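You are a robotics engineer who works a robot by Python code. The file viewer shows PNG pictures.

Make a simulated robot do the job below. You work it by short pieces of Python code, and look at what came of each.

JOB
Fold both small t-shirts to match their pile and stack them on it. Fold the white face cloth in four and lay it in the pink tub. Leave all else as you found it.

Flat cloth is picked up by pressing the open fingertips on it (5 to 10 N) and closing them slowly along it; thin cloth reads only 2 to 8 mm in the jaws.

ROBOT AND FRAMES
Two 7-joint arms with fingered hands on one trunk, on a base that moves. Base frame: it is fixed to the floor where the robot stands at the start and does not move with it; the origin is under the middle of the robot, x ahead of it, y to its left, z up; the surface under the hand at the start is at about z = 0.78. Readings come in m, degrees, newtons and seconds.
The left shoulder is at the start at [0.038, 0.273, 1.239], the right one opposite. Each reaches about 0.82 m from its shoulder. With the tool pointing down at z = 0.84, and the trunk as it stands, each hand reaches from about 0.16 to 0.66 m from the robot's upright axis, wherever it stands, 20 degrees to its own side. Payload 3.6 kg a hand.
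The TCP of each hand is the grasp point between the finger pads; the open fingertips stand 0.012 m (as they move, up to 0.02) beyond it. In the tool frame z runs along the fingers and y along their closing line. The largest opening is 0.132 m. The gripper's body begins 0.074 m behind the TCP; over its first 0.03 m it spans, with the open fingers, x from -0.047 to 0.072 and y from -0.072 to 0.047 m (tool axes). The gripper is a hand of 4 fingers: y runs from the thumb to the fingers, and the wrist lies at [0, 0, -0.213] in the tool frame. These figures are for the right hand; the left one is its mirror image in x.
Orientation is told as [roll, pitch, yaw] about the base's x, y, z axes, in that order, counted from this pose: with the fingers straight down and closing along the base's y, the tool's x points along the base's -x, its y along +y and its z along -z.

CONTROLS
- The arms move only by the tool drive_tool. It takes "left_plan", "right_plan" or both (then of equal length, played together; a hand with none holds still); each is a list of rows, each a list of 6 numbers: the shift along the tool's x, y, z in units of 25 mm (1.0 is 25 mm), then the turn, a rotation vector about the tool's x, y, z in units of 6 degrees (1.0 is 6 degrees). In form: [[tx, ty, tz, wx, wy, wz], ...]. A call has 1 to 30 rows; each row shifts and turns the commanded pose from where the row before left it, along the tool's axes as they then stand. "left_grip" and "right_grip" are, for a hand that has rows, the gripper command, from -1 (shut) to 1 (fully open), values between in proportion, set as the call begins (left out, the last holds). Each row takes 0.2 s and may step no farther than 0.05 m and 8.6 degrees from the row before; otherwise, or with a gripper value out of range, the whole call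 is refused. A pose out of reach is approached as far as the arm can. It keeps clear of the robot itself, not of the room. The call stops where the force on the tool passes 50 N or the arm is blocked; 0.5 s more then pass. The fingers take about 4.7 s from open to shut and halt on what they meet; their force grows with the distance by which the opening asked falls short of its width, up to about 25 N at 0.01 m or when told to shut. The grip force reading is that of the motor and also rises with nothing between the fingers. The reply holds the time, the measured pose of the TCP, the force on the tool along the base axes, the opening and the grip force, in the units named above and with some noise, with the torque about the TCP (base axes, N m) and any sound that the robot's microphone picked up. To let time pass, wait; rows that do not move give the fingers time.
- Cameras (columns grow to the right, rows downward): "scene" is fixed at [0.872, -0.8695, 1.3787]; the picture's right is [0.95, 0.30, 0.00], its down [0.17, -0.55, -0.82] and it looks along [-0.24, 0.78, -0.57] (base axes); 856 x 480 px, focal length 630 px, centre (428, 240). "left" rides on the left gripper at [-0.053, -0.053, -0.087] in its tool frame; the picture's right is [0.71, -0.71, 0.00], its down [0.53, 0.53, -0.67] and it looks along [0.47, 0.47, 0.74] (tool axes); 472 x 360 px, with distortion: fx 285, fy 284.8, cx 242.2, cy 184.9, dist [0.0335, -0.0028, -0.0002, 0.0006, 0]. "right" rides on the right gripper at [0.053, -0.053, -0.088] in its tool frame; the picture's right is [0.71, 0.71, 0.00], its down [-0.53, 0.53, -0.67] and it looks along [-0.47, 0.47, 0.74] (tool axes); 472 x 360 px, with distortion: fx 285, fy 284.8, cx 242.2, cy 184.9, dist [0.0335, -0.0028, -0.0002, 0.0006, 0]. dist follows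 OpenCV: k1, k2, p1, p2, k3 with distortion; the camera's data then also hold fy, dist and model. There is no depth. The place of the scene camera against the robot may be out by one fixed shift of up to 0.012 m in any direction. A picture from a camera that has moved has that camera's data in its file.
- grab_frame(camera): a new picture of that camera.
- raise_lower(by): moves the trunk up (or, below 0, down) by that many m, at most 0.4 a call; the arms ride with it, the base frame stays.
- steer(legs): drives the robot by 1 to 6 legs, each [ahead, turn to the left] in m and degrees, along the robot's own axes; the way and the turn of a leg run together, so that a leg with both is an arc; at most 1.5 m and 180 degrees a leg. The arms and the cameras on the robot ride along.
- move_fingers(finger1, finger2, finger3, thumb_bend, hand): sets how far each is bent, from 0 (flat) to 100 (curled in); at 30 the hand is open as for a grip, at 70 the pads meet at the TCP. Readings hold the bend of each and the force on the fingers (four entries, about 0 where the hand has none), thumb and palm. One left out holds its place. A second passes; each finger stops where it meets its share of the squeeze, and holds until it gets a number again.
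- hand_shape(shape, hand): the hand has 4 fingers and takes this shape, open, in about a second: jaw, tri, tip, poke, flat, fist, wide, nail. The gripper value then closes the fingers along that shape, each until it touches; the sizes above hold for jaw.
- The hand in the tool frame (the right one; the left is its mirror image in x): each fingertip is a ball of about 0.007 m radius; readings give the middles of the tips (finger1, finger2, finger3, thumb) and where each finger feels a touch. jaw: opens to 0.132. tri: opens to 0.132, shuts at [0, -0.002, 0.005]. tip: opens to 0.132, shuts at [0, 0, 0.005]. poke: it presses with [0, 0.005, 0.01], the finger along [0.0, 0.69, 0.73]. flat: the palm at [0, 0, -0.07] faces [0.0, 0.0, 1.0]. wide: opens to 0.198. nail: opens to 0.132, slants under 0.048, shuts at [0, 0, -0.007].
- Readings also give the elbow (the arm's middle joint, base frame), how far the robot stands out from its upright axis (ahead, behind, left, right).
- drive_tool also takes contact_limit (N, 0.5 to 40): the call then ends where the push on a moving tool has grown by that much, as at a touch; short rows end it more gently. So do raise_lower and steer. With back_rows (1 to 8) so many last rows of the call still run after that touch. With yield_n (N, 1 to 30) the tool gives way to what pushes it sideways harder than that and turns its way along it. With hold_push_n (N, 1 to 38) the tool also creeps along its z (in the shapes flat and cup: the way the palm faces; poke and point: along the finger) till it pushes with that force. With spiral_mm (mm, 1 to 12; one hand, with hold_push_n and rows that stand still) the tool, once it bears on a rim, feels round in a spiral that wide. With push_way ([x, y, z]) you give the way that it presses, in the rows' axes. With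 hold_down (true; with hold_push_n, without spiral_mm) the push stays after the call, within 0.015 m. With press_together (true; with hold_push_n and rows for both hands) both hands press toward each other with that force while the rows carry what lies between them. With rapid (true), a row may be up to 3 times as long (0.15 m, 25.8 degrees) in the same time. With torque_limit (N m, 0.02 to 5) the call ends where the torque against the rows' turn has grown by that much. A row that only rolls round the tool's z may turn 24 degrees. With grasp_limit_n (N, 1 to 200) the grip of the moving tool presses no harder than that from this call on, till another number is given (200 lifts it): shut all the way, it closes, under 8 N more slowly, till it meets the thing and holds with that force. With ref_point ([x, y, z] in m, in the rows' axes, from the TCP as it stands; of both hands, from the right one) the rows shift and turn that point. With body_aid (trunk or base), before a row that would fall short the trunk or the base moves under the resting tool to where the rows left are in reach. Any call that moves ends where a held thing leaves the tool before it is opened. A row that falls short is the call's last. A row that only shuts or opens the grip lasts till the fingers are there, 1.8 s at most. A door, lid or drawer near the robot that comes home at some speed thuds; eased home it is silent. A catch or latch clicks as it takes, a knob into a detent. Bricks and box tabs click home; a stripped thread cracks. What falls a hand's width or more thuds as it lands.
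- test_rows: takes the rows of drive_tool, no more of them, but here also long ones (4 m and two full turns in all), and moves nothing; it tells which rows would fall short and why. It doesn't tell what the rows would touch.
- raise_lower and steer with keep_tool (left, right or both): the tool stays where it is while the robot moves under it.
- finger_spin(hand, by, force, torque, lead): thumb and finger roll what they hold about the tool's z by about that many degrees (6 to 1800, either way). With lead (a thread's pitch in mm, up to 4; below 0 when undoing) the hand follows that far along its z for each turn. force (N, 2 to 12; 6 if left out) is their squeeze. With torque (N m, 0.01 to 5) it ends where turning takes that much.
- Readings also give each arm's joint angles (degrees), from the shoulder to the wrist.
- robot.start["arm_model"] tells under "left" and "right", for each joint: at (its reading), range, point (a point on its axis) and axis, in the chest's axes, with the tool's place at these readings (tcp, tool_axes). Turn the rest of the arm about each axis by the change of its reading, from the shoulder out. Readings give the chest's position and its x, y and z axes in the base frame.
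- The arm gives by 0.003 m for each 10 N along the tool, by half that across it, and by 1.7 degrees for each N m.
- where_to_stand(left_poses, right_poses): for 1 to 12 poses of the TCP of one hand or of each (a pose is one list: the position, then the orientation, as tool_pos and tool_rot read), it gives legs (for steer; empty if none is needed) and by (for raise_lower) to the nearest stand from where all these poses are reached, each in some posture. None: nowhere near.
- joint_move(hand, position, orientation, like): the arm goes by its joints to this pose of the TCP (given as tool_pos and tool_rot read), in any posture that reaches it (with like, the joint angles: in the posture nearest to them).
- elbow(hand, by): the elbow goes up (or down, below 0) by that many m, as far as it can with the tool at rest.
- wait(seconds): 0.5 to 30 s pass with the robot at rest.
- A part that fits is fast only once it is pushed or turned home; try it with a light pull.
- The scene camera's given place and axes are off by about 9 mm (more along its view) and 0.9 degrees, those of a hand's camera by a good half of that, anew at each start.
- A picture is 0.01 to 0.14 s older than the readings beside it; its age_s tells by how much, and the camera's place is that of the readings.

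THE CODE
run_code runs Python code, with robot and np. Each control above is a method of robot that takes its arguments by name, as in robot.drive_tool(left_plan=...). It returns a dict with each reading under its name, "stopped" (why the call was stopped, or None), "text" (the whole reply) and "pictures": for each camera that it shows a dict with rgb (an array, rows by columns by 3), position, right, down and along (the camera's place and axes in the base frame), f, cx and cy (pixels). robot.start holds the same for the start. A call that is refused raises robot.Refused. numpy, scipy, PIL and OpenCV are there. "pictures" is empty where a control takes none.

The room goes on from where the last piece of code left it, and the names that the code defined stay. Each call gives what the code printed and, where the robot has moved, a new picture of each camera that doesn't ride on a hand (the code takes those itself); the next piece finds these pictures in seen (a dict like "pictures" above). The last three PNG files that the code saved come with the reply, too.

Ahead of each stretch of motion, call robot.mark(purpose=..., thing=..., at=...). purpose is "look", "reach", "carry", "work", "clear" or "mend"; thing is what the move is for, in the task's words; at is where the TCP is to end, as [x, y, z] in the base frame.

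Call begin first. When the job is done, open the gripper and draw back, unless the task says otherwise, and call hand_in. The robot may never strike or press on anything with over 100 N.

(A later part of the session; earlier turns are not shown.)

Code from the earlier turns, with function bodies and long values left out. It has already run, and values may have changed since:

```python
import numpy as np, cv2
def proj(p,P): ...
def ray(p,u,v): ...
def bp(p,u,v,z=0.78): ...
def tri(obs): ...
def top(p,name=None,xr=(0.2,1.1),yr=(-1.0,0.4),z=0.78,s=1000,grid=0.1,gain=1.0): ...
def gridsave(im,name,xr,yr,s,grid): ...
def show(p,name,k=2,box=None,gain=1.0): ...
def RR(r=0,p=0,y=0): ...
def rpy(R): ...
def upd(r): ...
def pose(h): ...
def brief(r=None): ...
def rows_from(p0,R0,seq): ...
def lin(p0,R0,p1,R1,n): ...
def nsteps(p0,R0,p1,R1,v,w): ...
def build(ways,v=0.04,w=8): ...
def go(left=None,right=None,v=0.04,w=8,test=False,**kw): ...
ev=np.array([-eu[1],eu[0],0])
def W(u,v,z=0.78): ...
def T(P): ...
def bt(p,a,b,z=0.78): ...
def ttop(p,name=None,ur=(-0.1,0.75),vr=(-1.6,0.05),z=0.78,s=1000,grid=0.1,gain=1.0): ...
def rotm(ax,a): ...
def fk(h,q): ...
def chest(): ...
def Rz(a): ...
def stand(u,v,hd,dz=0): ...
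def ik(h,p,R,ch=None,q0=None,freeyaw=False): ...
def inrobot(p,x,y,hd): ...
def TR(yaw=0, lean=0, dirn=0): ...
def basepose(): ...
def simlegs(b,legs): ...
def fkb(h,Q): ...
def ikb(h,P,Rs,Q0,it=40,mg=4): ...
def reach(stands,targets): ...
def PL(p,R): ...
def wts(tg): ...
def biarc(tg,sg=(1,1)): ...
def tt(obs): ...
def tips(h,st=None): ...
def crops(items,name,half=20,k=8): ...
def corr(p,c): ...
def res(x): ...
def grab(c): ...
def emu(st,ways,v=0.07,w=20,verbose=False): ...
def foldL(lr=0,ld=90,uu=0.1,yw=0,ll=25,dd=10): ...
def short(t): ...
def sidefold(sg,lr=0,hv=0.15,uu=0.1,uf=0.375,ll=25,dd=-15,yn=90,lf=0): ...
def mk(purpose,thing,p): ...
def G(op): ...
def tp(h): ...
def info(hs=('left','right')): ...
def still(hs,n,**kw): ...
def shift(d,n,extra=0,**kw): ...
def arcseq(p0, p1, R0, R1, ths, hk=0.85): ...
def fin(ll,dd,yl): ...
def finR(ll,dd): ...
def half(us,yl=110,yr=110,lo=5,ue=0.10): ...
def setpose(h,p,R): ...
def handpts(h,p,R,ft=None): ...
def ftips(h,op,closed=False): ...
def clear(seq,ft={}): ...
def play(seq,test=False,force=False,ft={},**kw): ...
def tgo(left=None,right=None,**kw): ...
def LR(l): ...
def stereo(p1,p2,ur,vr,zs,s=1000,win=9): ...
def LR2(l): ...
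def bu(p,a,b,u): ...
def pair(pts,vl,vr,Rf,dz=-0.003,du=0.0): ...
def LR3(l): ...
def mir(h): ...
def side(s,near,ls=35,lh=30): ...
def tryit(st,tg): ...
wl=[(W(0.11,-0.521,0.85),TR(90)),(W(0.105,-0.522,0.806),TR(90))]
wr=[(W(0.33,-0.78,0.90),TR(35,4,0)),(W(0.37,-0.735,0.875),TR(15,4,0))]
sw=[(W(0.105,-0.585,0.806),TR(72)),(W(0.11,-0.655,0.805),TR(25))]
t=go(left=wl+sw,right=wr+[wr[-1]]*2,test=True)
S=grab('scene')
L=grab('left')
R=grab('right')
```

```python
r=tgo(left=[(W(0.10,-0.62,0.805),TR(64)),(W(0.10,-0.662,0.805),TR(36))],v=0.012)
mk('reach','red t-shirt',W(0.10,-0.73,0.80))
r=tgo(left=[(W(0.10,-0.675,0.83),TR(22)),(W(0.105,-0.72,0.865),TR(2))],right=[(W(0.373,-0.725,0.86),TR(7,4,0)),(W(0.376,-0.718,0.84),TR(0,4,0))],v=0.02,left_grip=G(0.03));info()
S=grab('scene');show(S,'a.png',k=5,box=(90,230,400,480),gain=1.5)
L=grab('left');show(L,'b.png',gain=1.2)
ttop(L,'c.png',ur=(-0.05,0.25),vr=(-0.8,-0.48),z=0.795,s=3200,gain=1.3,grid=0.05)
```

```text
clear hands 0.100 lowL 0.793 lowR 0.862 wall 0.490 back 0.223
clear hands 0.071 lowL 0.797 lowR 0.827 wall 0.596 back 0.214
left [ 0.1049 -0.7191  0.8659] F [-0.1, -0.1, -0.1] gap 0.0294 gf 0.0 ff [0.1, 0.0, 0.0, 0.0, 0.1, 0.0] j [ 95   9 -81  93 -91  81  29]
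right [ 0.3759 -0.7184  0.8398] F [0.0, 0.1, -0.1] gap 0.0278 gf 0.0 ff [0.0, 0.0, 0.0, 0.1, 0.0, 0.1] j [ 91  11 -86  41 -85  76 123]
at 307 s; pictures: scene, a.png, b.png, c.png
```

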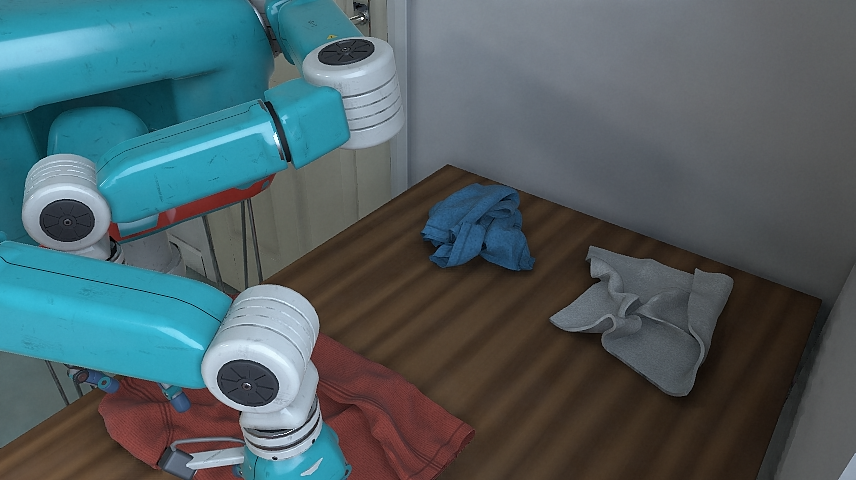

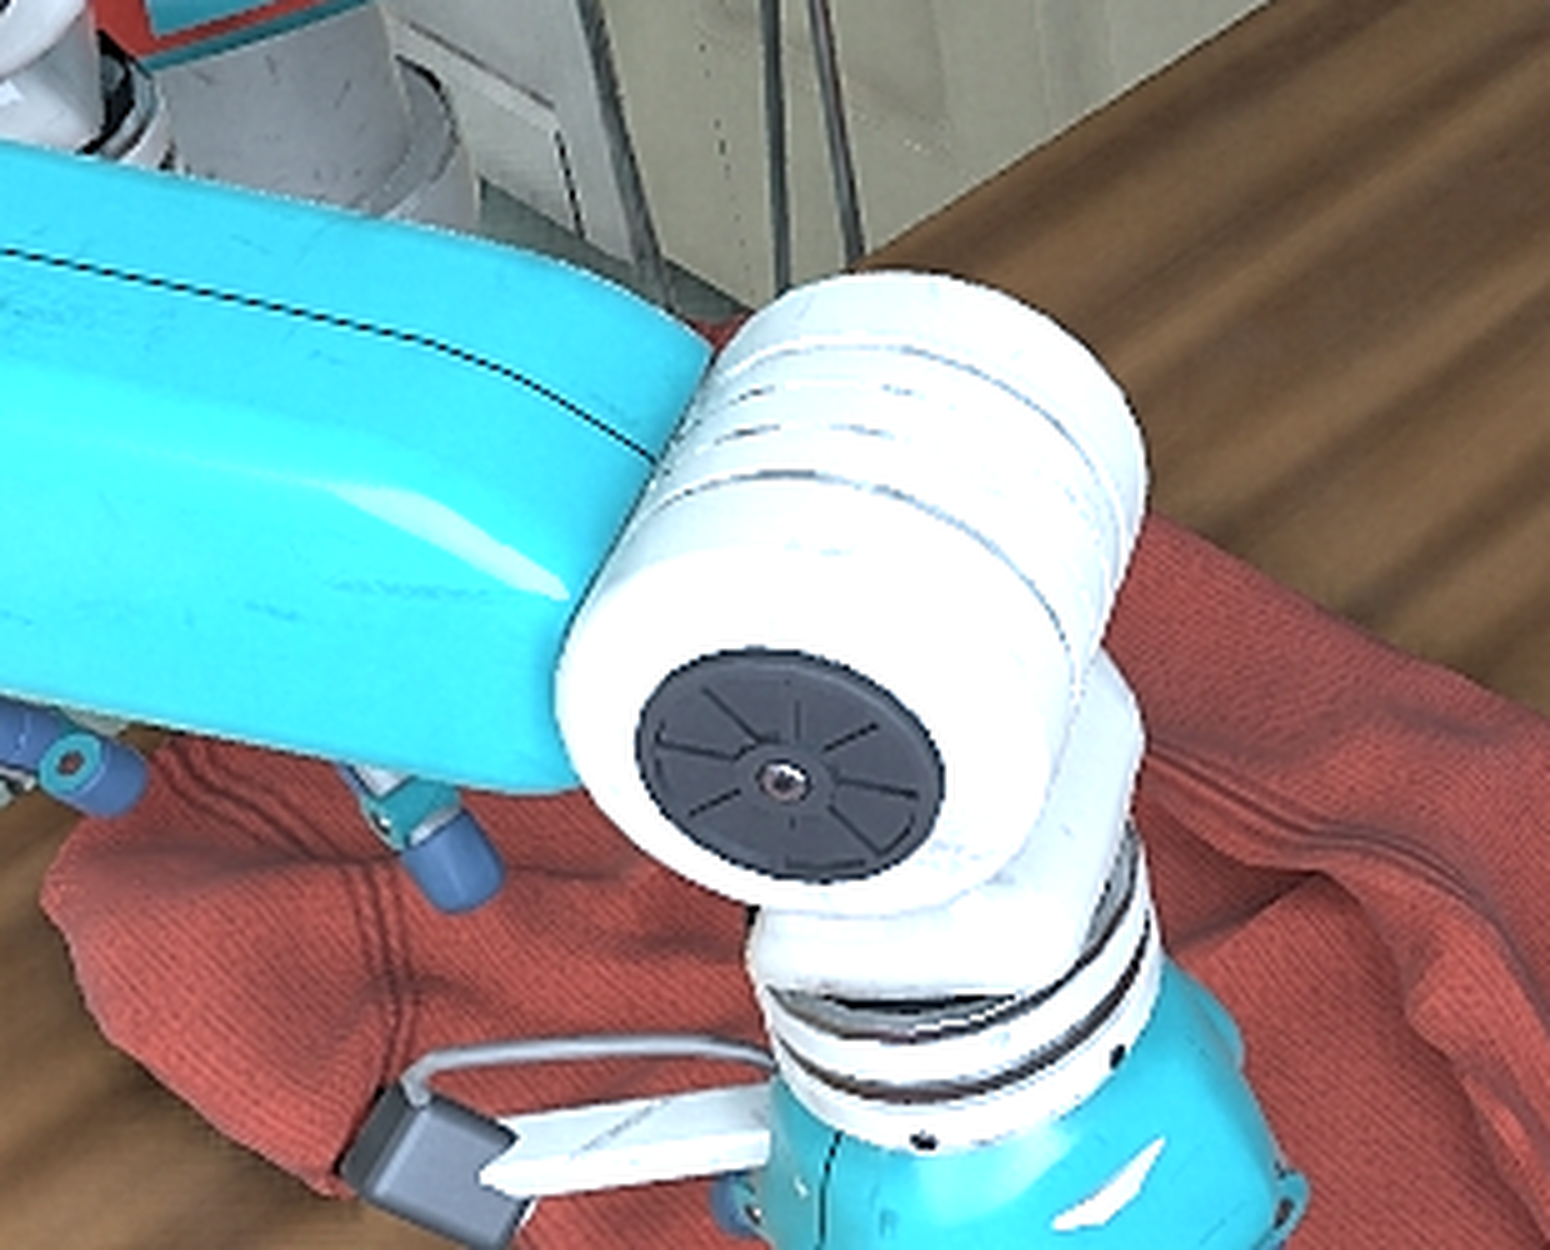

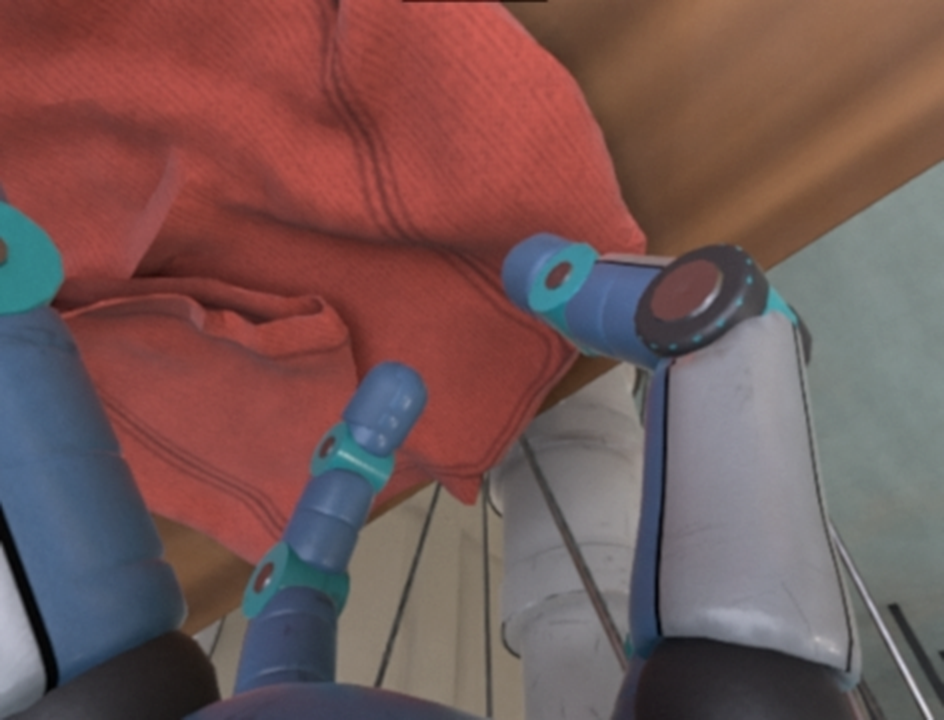

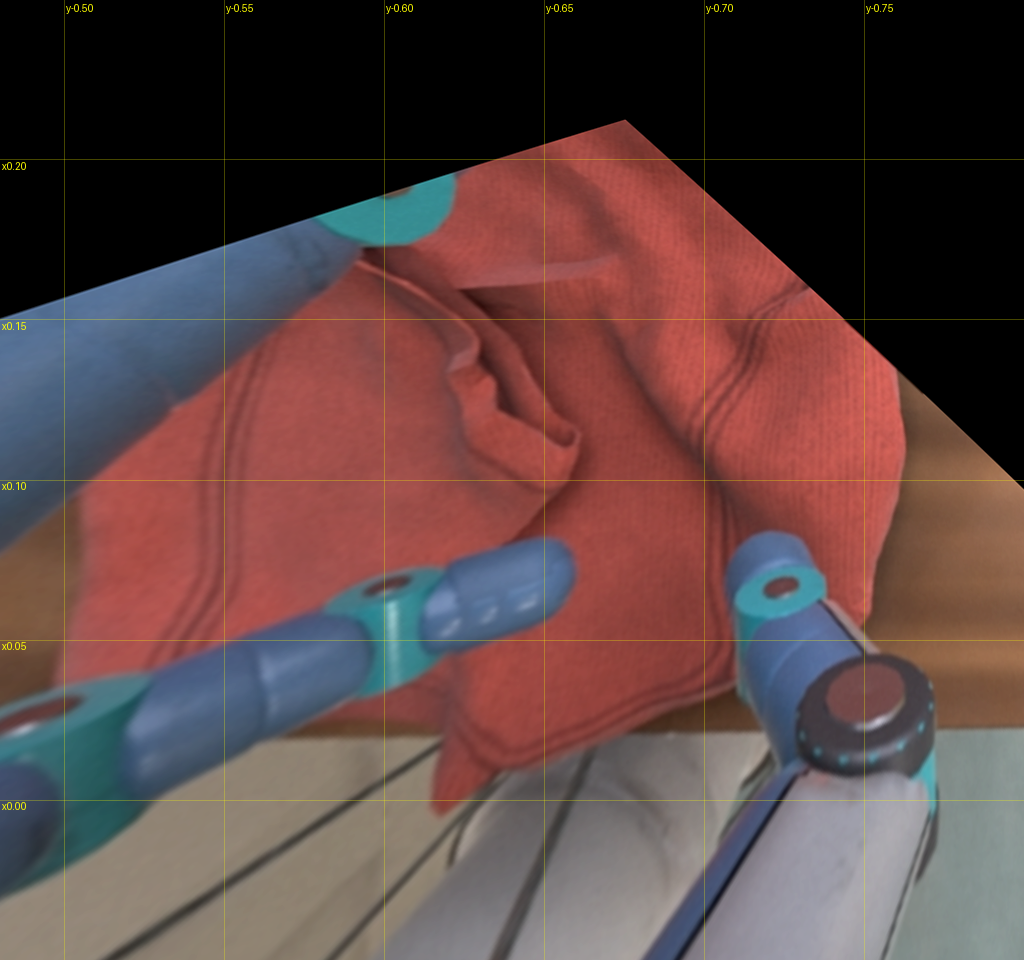

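```python
r=tgo(left=[(W(0.098,-0.733,0.807),TR(2))],right=[(W(0.376,-0.7165,0.797),TR(0,4,0))],v=0.018)
r=still(['left','right'],7,hold_push_n=6);info()
R=grab('right');show(R,'a.png',k=1.5)
r=shift({'left':0.010*ev,'right':0.012*ev},5,extra=3,hold_push_n=6,left_grip=-1,right_grip=-1);info()
mk('work','red t-shirt',W(0.376,-0.62,0.81))
r=tgo(left=[(W(0.098,-0.715,0.835),TR(2,7,-90))],right=[(W(0.377,-0.702,0.818),TR(0,6,-25))],v=0.014,w=5);info()
L=grab('left');R=grab('right');show(L,'b.png');show(R,'c.png')
```

```text
clear hands 0.073 lowL 0.794 lowR 0.784 wall 0.649 back 0.214
left [ 0.0975 -0.7332  0.7965] F [0.8, 0.6, 5.3] gap 0.0304 gf 0.1 ff [0.0, 0.1, 0.0, 0.0, 0.1, 0.1] j [ 89   3 -88  86 -97  76  28]
right [ 0.377  -0.7157  0.7906] F [-1.0, 0.6, 6.1] gap 0.0282 gf 0.1 ff [0.1, 0.1, 0.0, 0.1, 0.0, 0.1] j [ 87   6 -88  33 -86  72 120]
left [ 0.0975 -0.7238  0.7975] F [-0.4, -0.7, 4.9] gap 0.0003 gf 25.3 ff [0.1, 0.0, 0.0, 0.0, 0.1, 0.0] j [ 89   4 -88  89 -97  76  29]
right [ 0.3769 -0.7044  0.7922] F [0.1, -0.4, 4.4] gap 0.0 gf 25.3 ff [0.0, 0.0, 0.0, 0.0, 0.0, 0.1] j [ 88   3 -87  30 -86  72 120]
clear hands 0.096 lowL 0.788 lowR 0.781 wall 0.621 back 0.222
left [ 0.0979 -0.7147  0.8314] F [0.0, 0.1, 0.1] gap 0.0003 gf 24.7 ff [0.0, 0.1, 0.1, 0.0, 0.0, 0.1] j [ 90  11 -85  99 -99  74  33]
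right [ 0.3769 -0.7019  0.8148] F [-0.4, 0.3, -0.4] gap 0.0 gf 25.2 ff [0.0, 0.0, 0.0, 0.0, 0.0, 0.1] j [ 90   6 -88  37 -87  74 125]
at 315 s; pictures: scene, a.png, b.png, c.png
```

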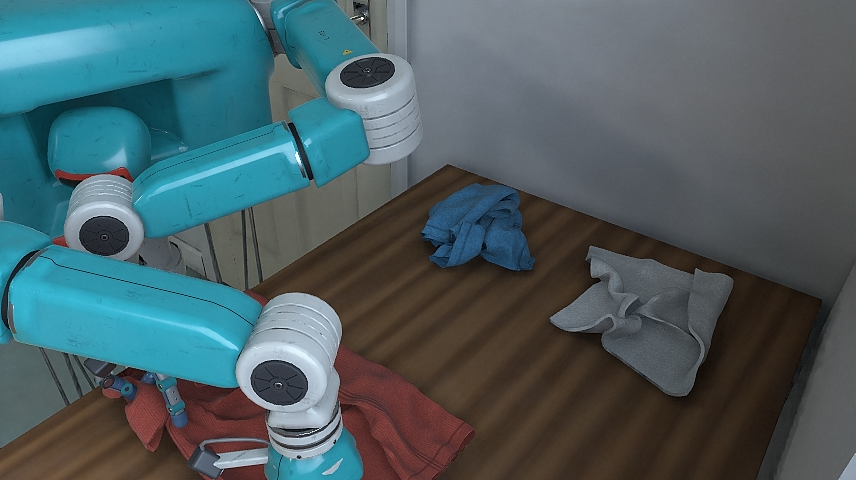

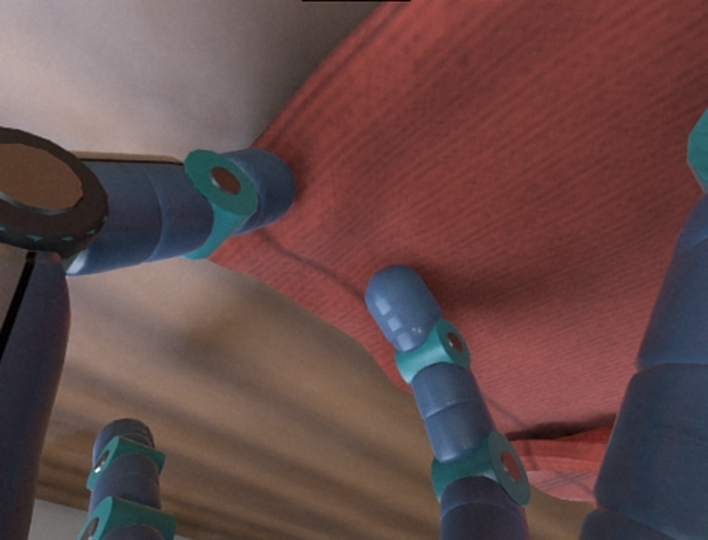

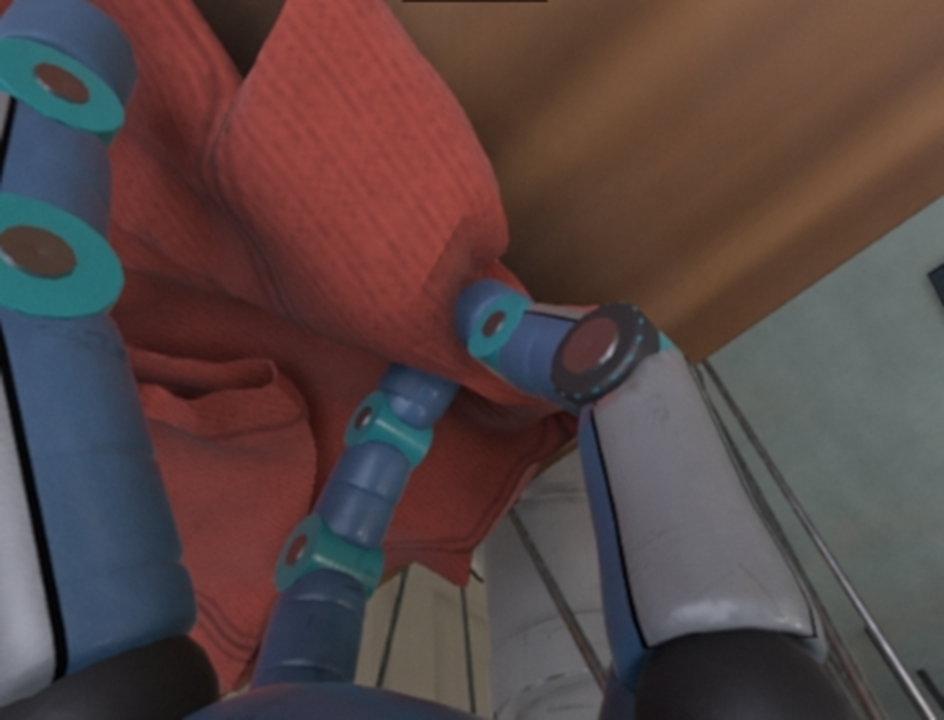

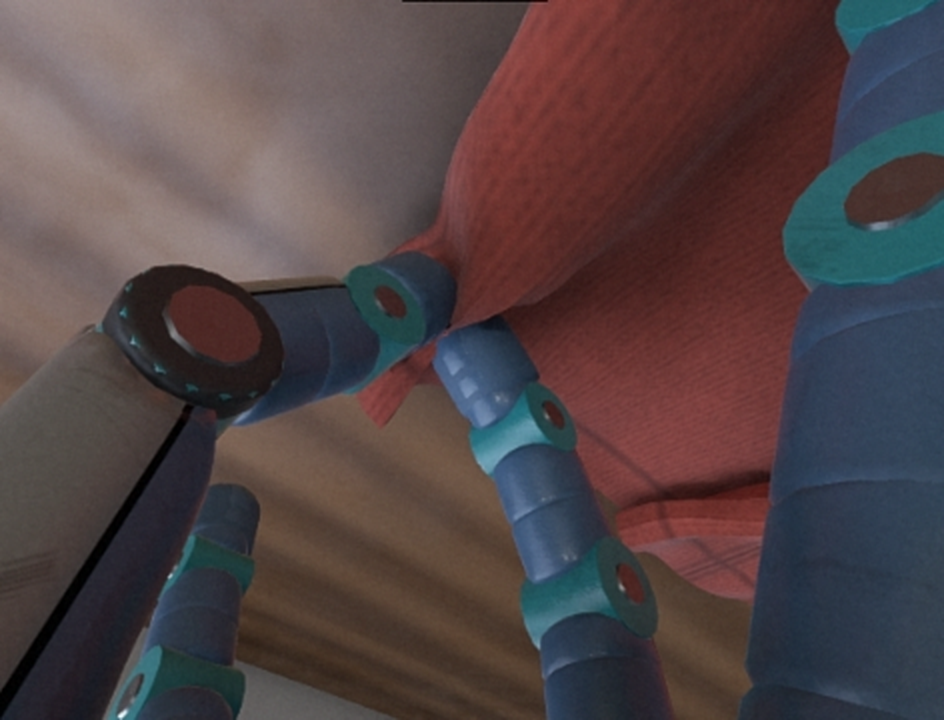

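```python
ap=dict(left=[(W(0.097,-0.70,0.846),TR(2,13,-90)),(W(0.096,-0.675,0.852),TR(2,20,-90))],right=[(W(0.378,-0.692,0.823),TR(0,8,-28)),(W(0.379,-0.677,0.828),TR(0,11,-25))])
land=dict(left=[(W(0.096,-0.64,0.845),TR(2,31,-90)),(W(0.096,-0.617,0.824),TR(2,40,-90))],right=[(W(0.379,-0.652,0.825),TR(0,26,-66)),(W(0.379,-0.632,0.81),TR(0,37,-74))])
for st in [(-0.187,-0.573,8),(-0.187,-0.576,12)]:
    print(st,short(emu(st+(-0.096,),{h:ap[h][-1:]+land[h] for h in ap},v=0.04,w=8)))
r=tgo(**ap,v=0.016,w=5)
r=upd(robot.steer(legs=[[0,26]],keep_tool='both'));print(r['stopped'],basepose());info()
r=tgo(**land,v=0.016,w=5);info()
L=grab('left');R=grab('right');show(R,'a.png')
ttop(R,'b.png',ur=(0.25,0.5),vr=(-0.75,-0.5),z=0.79,s=4000,gain=1.4,grid=0.05)
ttop(L,'c.png',ur=(-0.05,0.2),vr=(-0.75,-0.5),z=0.79,s=4000,gain=1.4,grid=0.05)
```

```text
(-0.187, -0.573, 8) (10 rows) every row is in reach
(-0.187, -0.576, 12) (11 rows) every row is in reach
clear hands 0.106 lowL 0.820 lowR 0.798 wall 0.534 back 0.228
None [-0.18487727 -0.58386169 11.8       ]
left [ 0.0922 -0.6759  0.8525] F [0.1, 0.1, 0.1] gap 0.0006 gf 25.1 ff [0.1, 0.0, 0.2, 0.0, 0.0, 0.0] j [  90    7  -82  103 -102   63   14]
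right [ 0.3743 -0.678   0.8284] F [-1.0, 0.1, -0.6] gap 0.0 gf 24.9 ff [0.0, 0.0, 0.1, 0.0, 0.0, 0.0] j [ 88  47 -95  91 -97  70 166]
clear hands 0.103 lowL 0.807 lowR 0.788 wall 0.412 back 0.229
left [ 0.0961 -0.6172  0.8238] F [-0.1, 0.1, 0.2] gap 0.001 gf 25.1 ff [0.1, 0.0, 0.0, 0.0, 0.1, 0.0] j [  73   26  -84  116 -115   44    8]
right [ 0.379  -0.6324  0.8106] F [-1.7, -0.9, -0.6] gap 0.0 gf 24.3 ff [0.1, 0.0, 0.0, 0.0, 0.1, 0.1] j [  91   14 -104   56  -96   94  162]
at 324 s; pictures: scene, a.png, b.png, c.png
```

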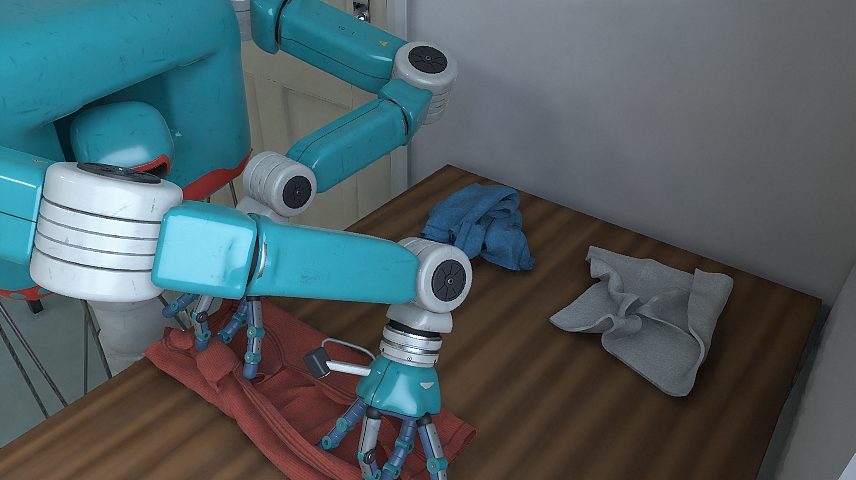

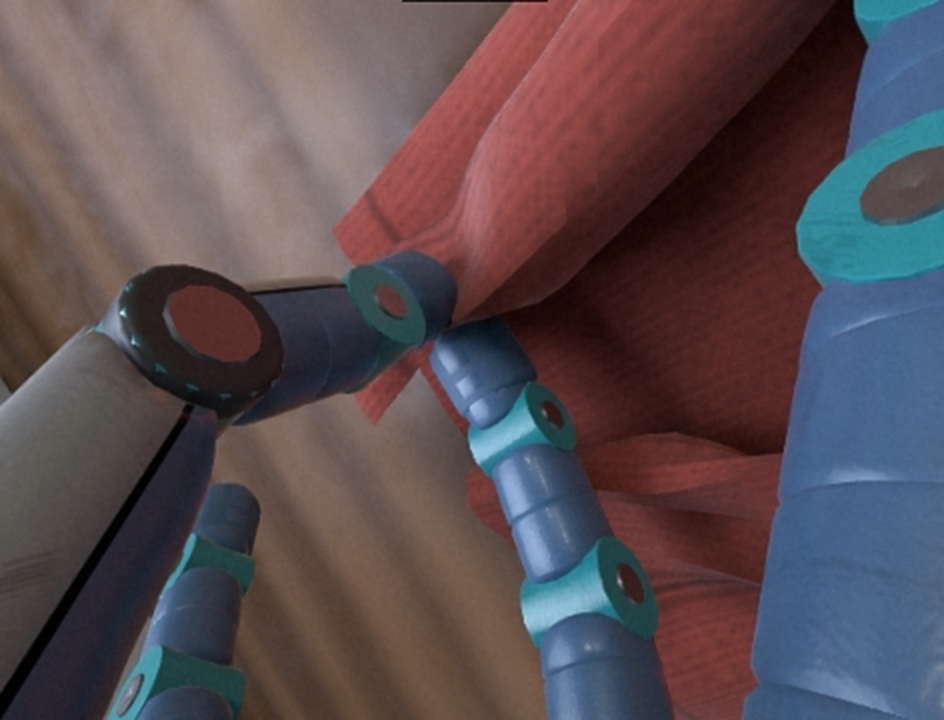

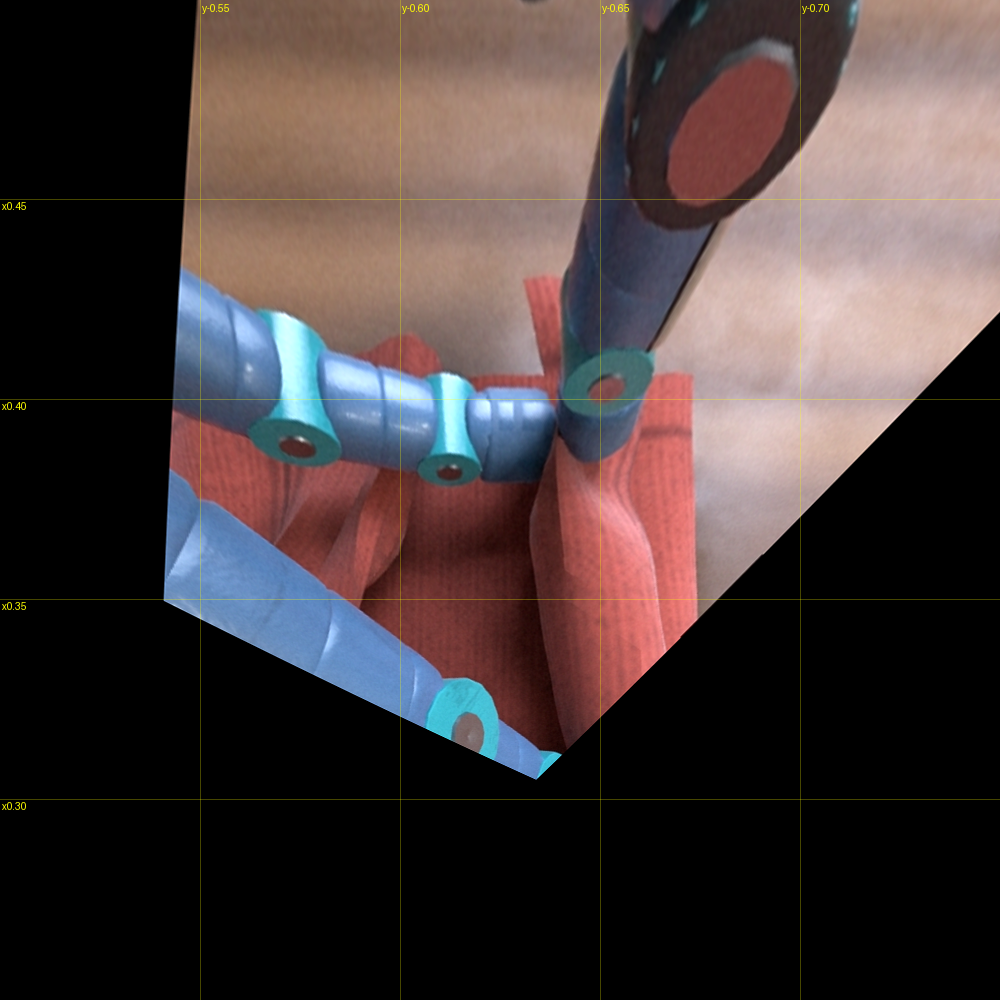

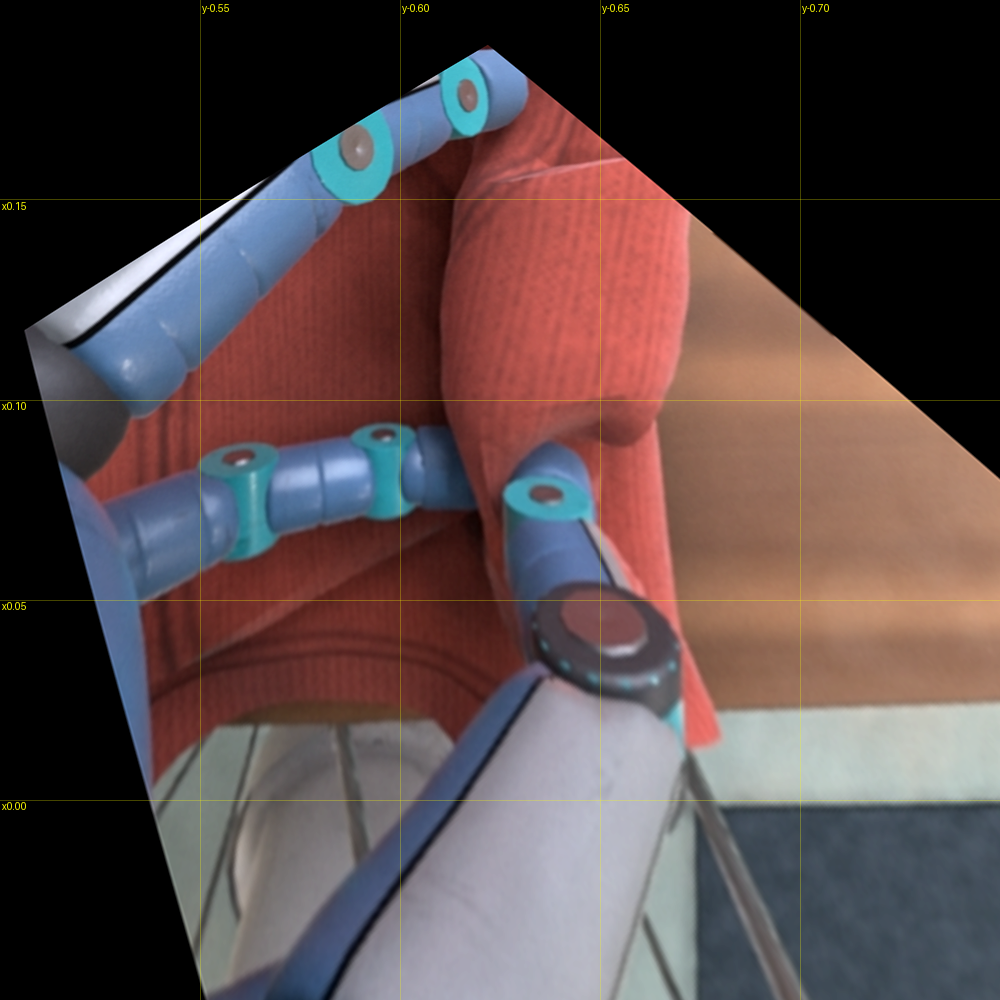

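```python
r=tgo(left=[(W(0.096,-0.626,0.817),None)],right=[(W(0.379,-0.634,0.808),None)],v=0.008)
mk('clear','red t-shirt',W(0.3,-0.66,0.92))
r=still(['left','right'],4,left_grip=G(0.025),right_grip=G(0.022))
wl=[(W(0.096,-0.60,0.826),None),(W(0.10,-0.585,0.86),TR(20,25,-90)),(W(0.10,-0.60,0.89),TR(55,8,-90))]
wr=[(W(0.379,-0.605,0.814),TR(0,33,-70)),(W(0.37,-0.60,0.85),TR(10,22,-55)),(W(0.33,-0.73,0.92),TR(45,6,-20))]
r=tgo(left=wl,right=wr,v=[0.01,0.02,0.03],w=8);info()
S=grab('scene');ttop(S,'a.png',ur=(-0.05,0.5),vr=(-0.85,-0.4),z=0.79,s=2000,gain=1.4,grid=0.05)
L=grab('left');R=grab('right');show(L,'b.png');ttop(R,'c.png',ur=(-0.05,0.5),vr=(-0.85,-0.4),z=0.79,s=2000,gain=1.3,grid=0.05)
```

```text
clear hands 0.101 lowL 0.801 lowR 0.786 wall 0.414 back 0.229
clear hands 0.078 lowL 0.794 lowR 0.786 wall 0.395 back 0.212
left [ 0.0996 -0.5996  0.8902] F [-0.1, 0.1, 0.4] gap 0.025 gf 0.0 ff [0.1, 0.0, 0.0, 0.0, 0.0, 0.0] j [ 92  15 -77 109 -94  79  66]
right [ 0.3296 -0.7291  0.9207] F [-0.5, 0.2, -0.4] gap 0.0227 gf 0.0 ff [0.1, 0.1, 0.0, 0.1, 0.0, 0.0] j [ 95  63 -91 107 -86  76 119]
at 329 s; pictures: scene, a.png, b.png, c.png
```

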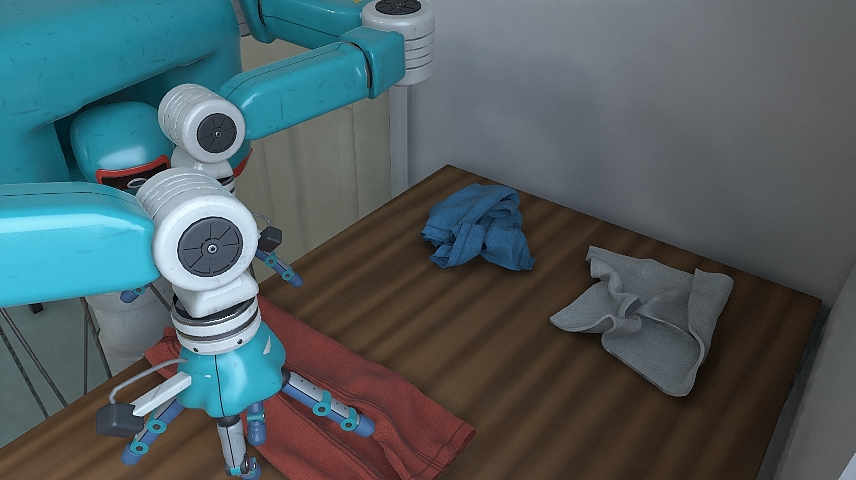

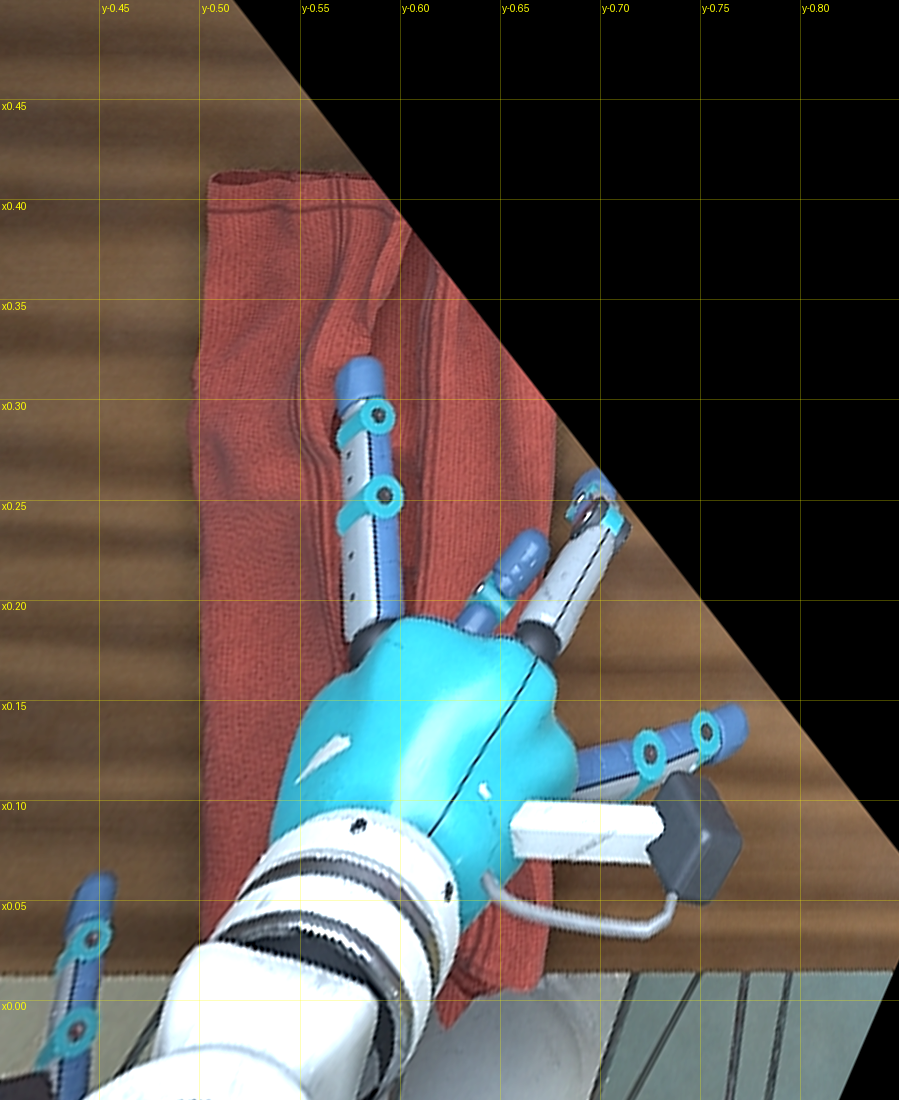

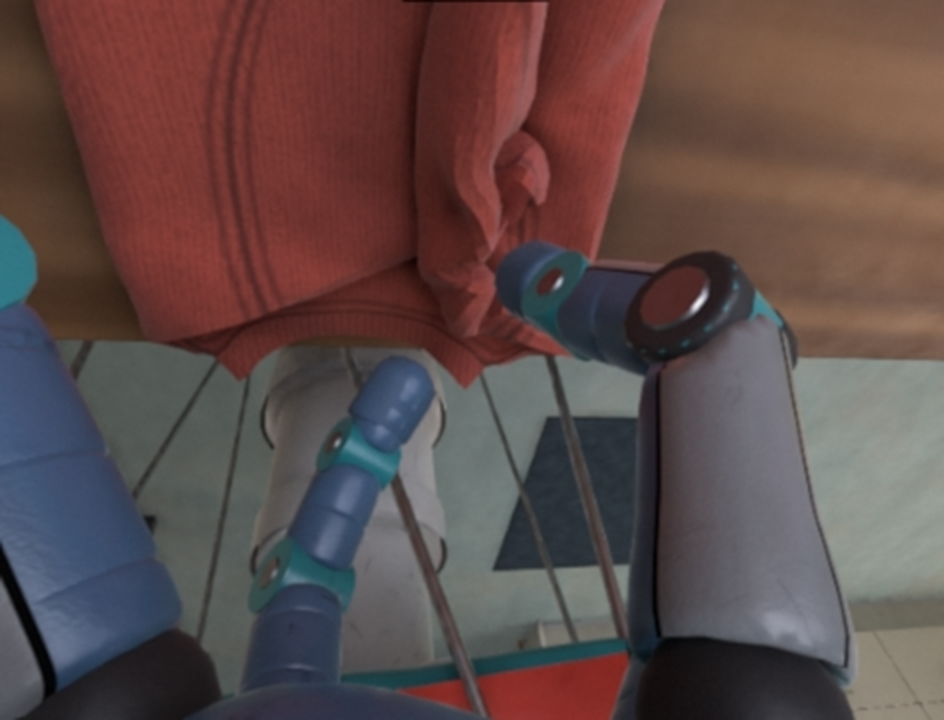

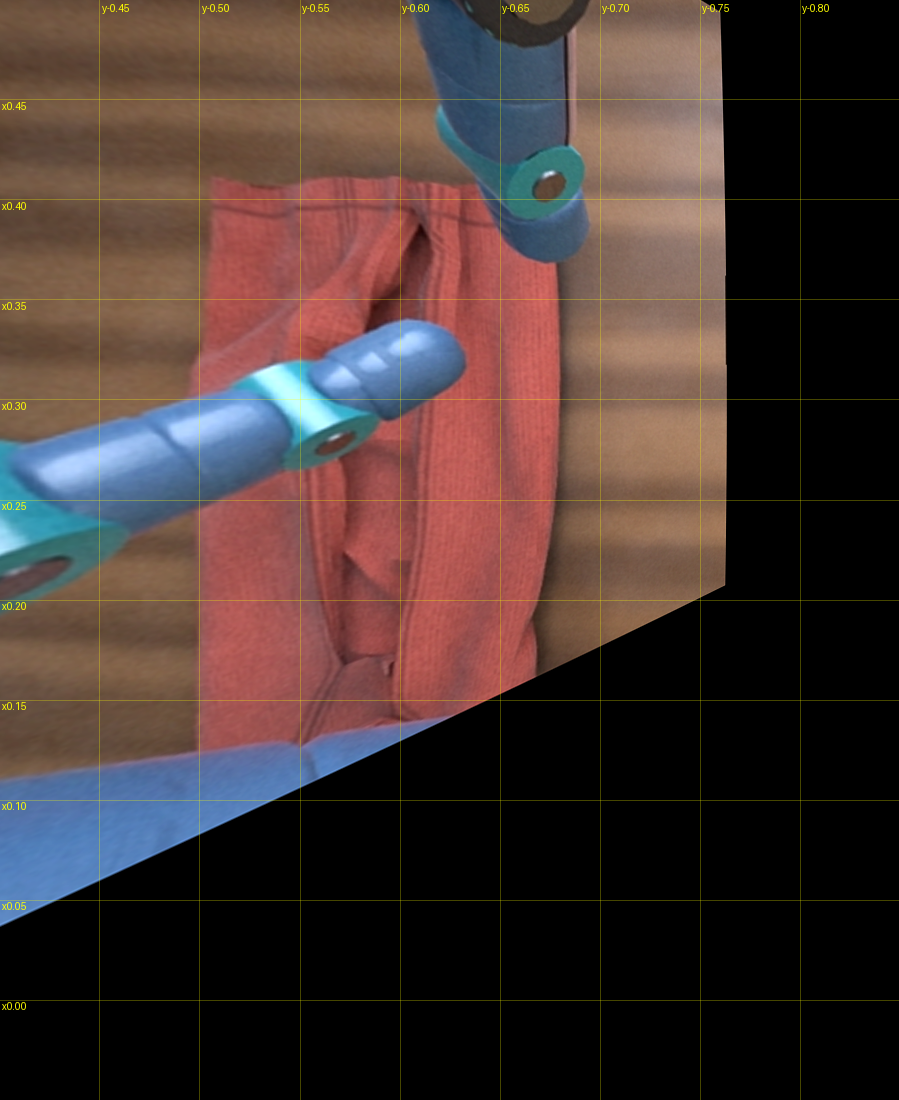

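```python
ttop(L,'a.png',ur=(-0.05,0.2),vr=(-0.73,-0.47),z=0.803,s=4000,gain=1.4,grid=0.025)
```

```text
at 329 s; pictures: a.png
```

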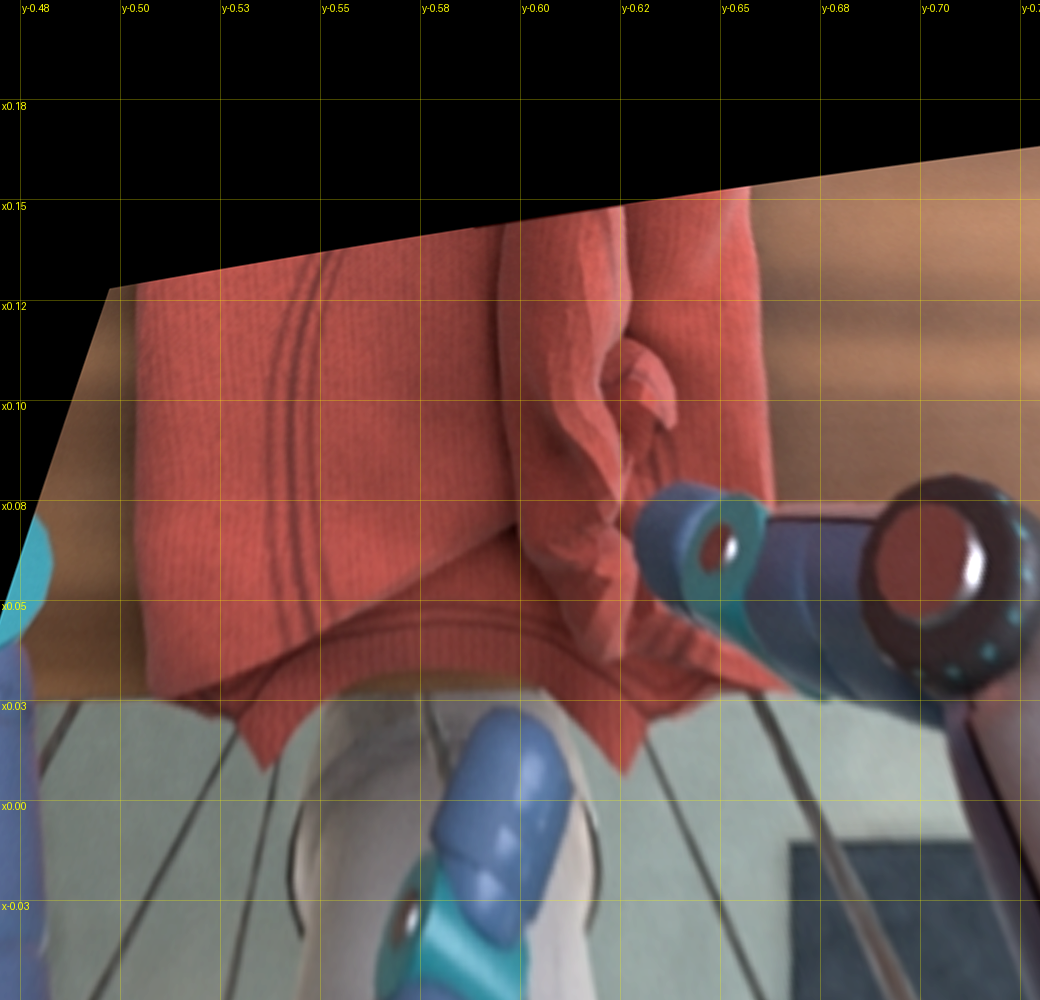

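```python
def LRy(l,yl=72,yr=64,side=6):
    # lean l toward +u (negative: toward the robot), wrists apart by 'side' deg
    m=np.hypot(l,side);a=np.degrees(np.arctan2(side,l))
    return TR(yl,m,-a),TR(yr,m,a)
for yl,yr in [(72,64),(104,104),(108,116)]:
  for ub in [-0.185,-0.25]:
    f=lambda l:LRy(l,yl,yr,5)
    wl,wr=pair([(0.05,0.86,0),(0.05,0.796,0),(0.055,0.88,-3),(0.07,0.94,-8),(0.17,0.94,-18),(0.26,0.89,-28),(0.305,0.83,-33)],-0.518,-0.655,f)
    print(yl,yr,ub,short(emu((ub,-0.585,0,-0.096),dict(left=wl,right=wr))))
for ub in [-0.185,-0.25]:
    print(short(emu((ub,-0.58,0,-0.096),dict(left=[(W(0.105,-0.652,0.87),TR(90)),(W(0.105,-0.652,0.814),TR(90)),(W(0.105,-0.54,0.807),TR(90))]))))
```

```text
72 64 -0.185 (15 rows) every row is in reach
72 64 -0.25 (14 rows) left : row 13, 14 (row 13: the arm is stretched; short by 0.026 m and 2.0 degrees | right : row 13, 14 (row 13: the arm is stretched; short by 0.024 m and 2.0 degrees 
104 104 -0.185 (15 rows) every row is in reach
104 104 -0.25 (14 rows) left : row 13, 14 (row 13: the arm is stretched; short by 0.026 m and 2.0 degrees | right : row 13, 14 (row 13: the arm is stretched; short by 0.024 m and 2.0 degrees 
108 116 -0.185 (15 rows) every row is in reach
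108 116 -0.25 (15 rows) left : row 14, 15 (row 14: the arm is stretched; short by 0.026 m and 2.0 degrees | right : row 14, 15 (row 14: the arm is stretched; short by 0.024 m and 2.0 degrees 
(6 rows) every row is in reach
(6 rows) every row is in reach
at 329 s; pictures: scene
```

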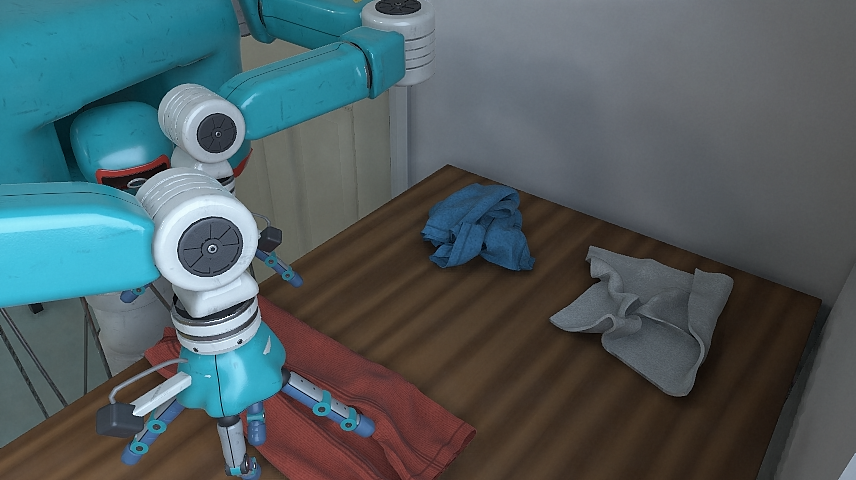

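```python
mk('work','red t-shirt',W(0.105,-0.54,0.807))
r=upd(robot.steer(legs=[[0,-11.8]]));print(r['stopped'],basepose());info()
wl=[(W(0.105,-0.652,0.85),TR(84)),(W(0.105,-0.652,0.814),TR(88))]
wr=[(W(0.25,-0.84,0.92),TR(60,3,0)),(W(0.20,-0.84,0.92),TR(66))]
r=tgo(left=wl,right=wr,v=[0.025,0.016],w=8.2)
r=tgo(left=[(W(0.105,-0.60,0.811),TR(90)),(W(0.105,-0.565,0.808),TR(92))],v=0.012);info()
L=grab('left');show(L,'b.png',gain=1.2)
S=grab('scene');show(S,'a.png',k=5,box=(90,230,400,480),gain=1.5)
```

```text
None [-0.18424202 -0.56548789 -0.2       ]
left [ 0.0892 -0.6475  0.8902] F [-0.2, 0.2, 0.4] gap 0.025 gf 0.1 ff [0.0, 0.0, 0.0, 0.1, 0.0, 0.1] j [ 92  15 -77 109 -94  79  65]
right [ 0.2879 -0.8223  0.9203] F [-0.7, 0.1, -0.2] gap 0.0227 gf 0.1 ff [0.0, 0.1, 0.0, 0.0, 0.0, 0.0] j [ 95  63 -91 107 -86  76 119]
clear hands 0.091 lowL 0.801 lowR 0.906 wall 0.548 back 0.319
clear hands 0.092 lowL 0.795 lowR 0.907 wall 0.461 back 0.422
left [ 0.1043 -0.5636  0.8075] F [-0.3, -0.2, 0.2] gap 0.025 gf 0.1 ff [0.0, 0.0, 0.0, 0.0, 0.0, 0.0] j [  84   22  -87  115 -103   79  113]
right [ 0.2001 -0.8401  0.9198] F [-0.1, 0.0, -0.2] gap 0.0227 gf 0.0 ff [0.0, 0.0, 0.0, 0.0, 0.0, 0.1] j [ 92  75 -88 124 -82  76  90]
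at 336 s; pictures: scene, b.png, a.png
```

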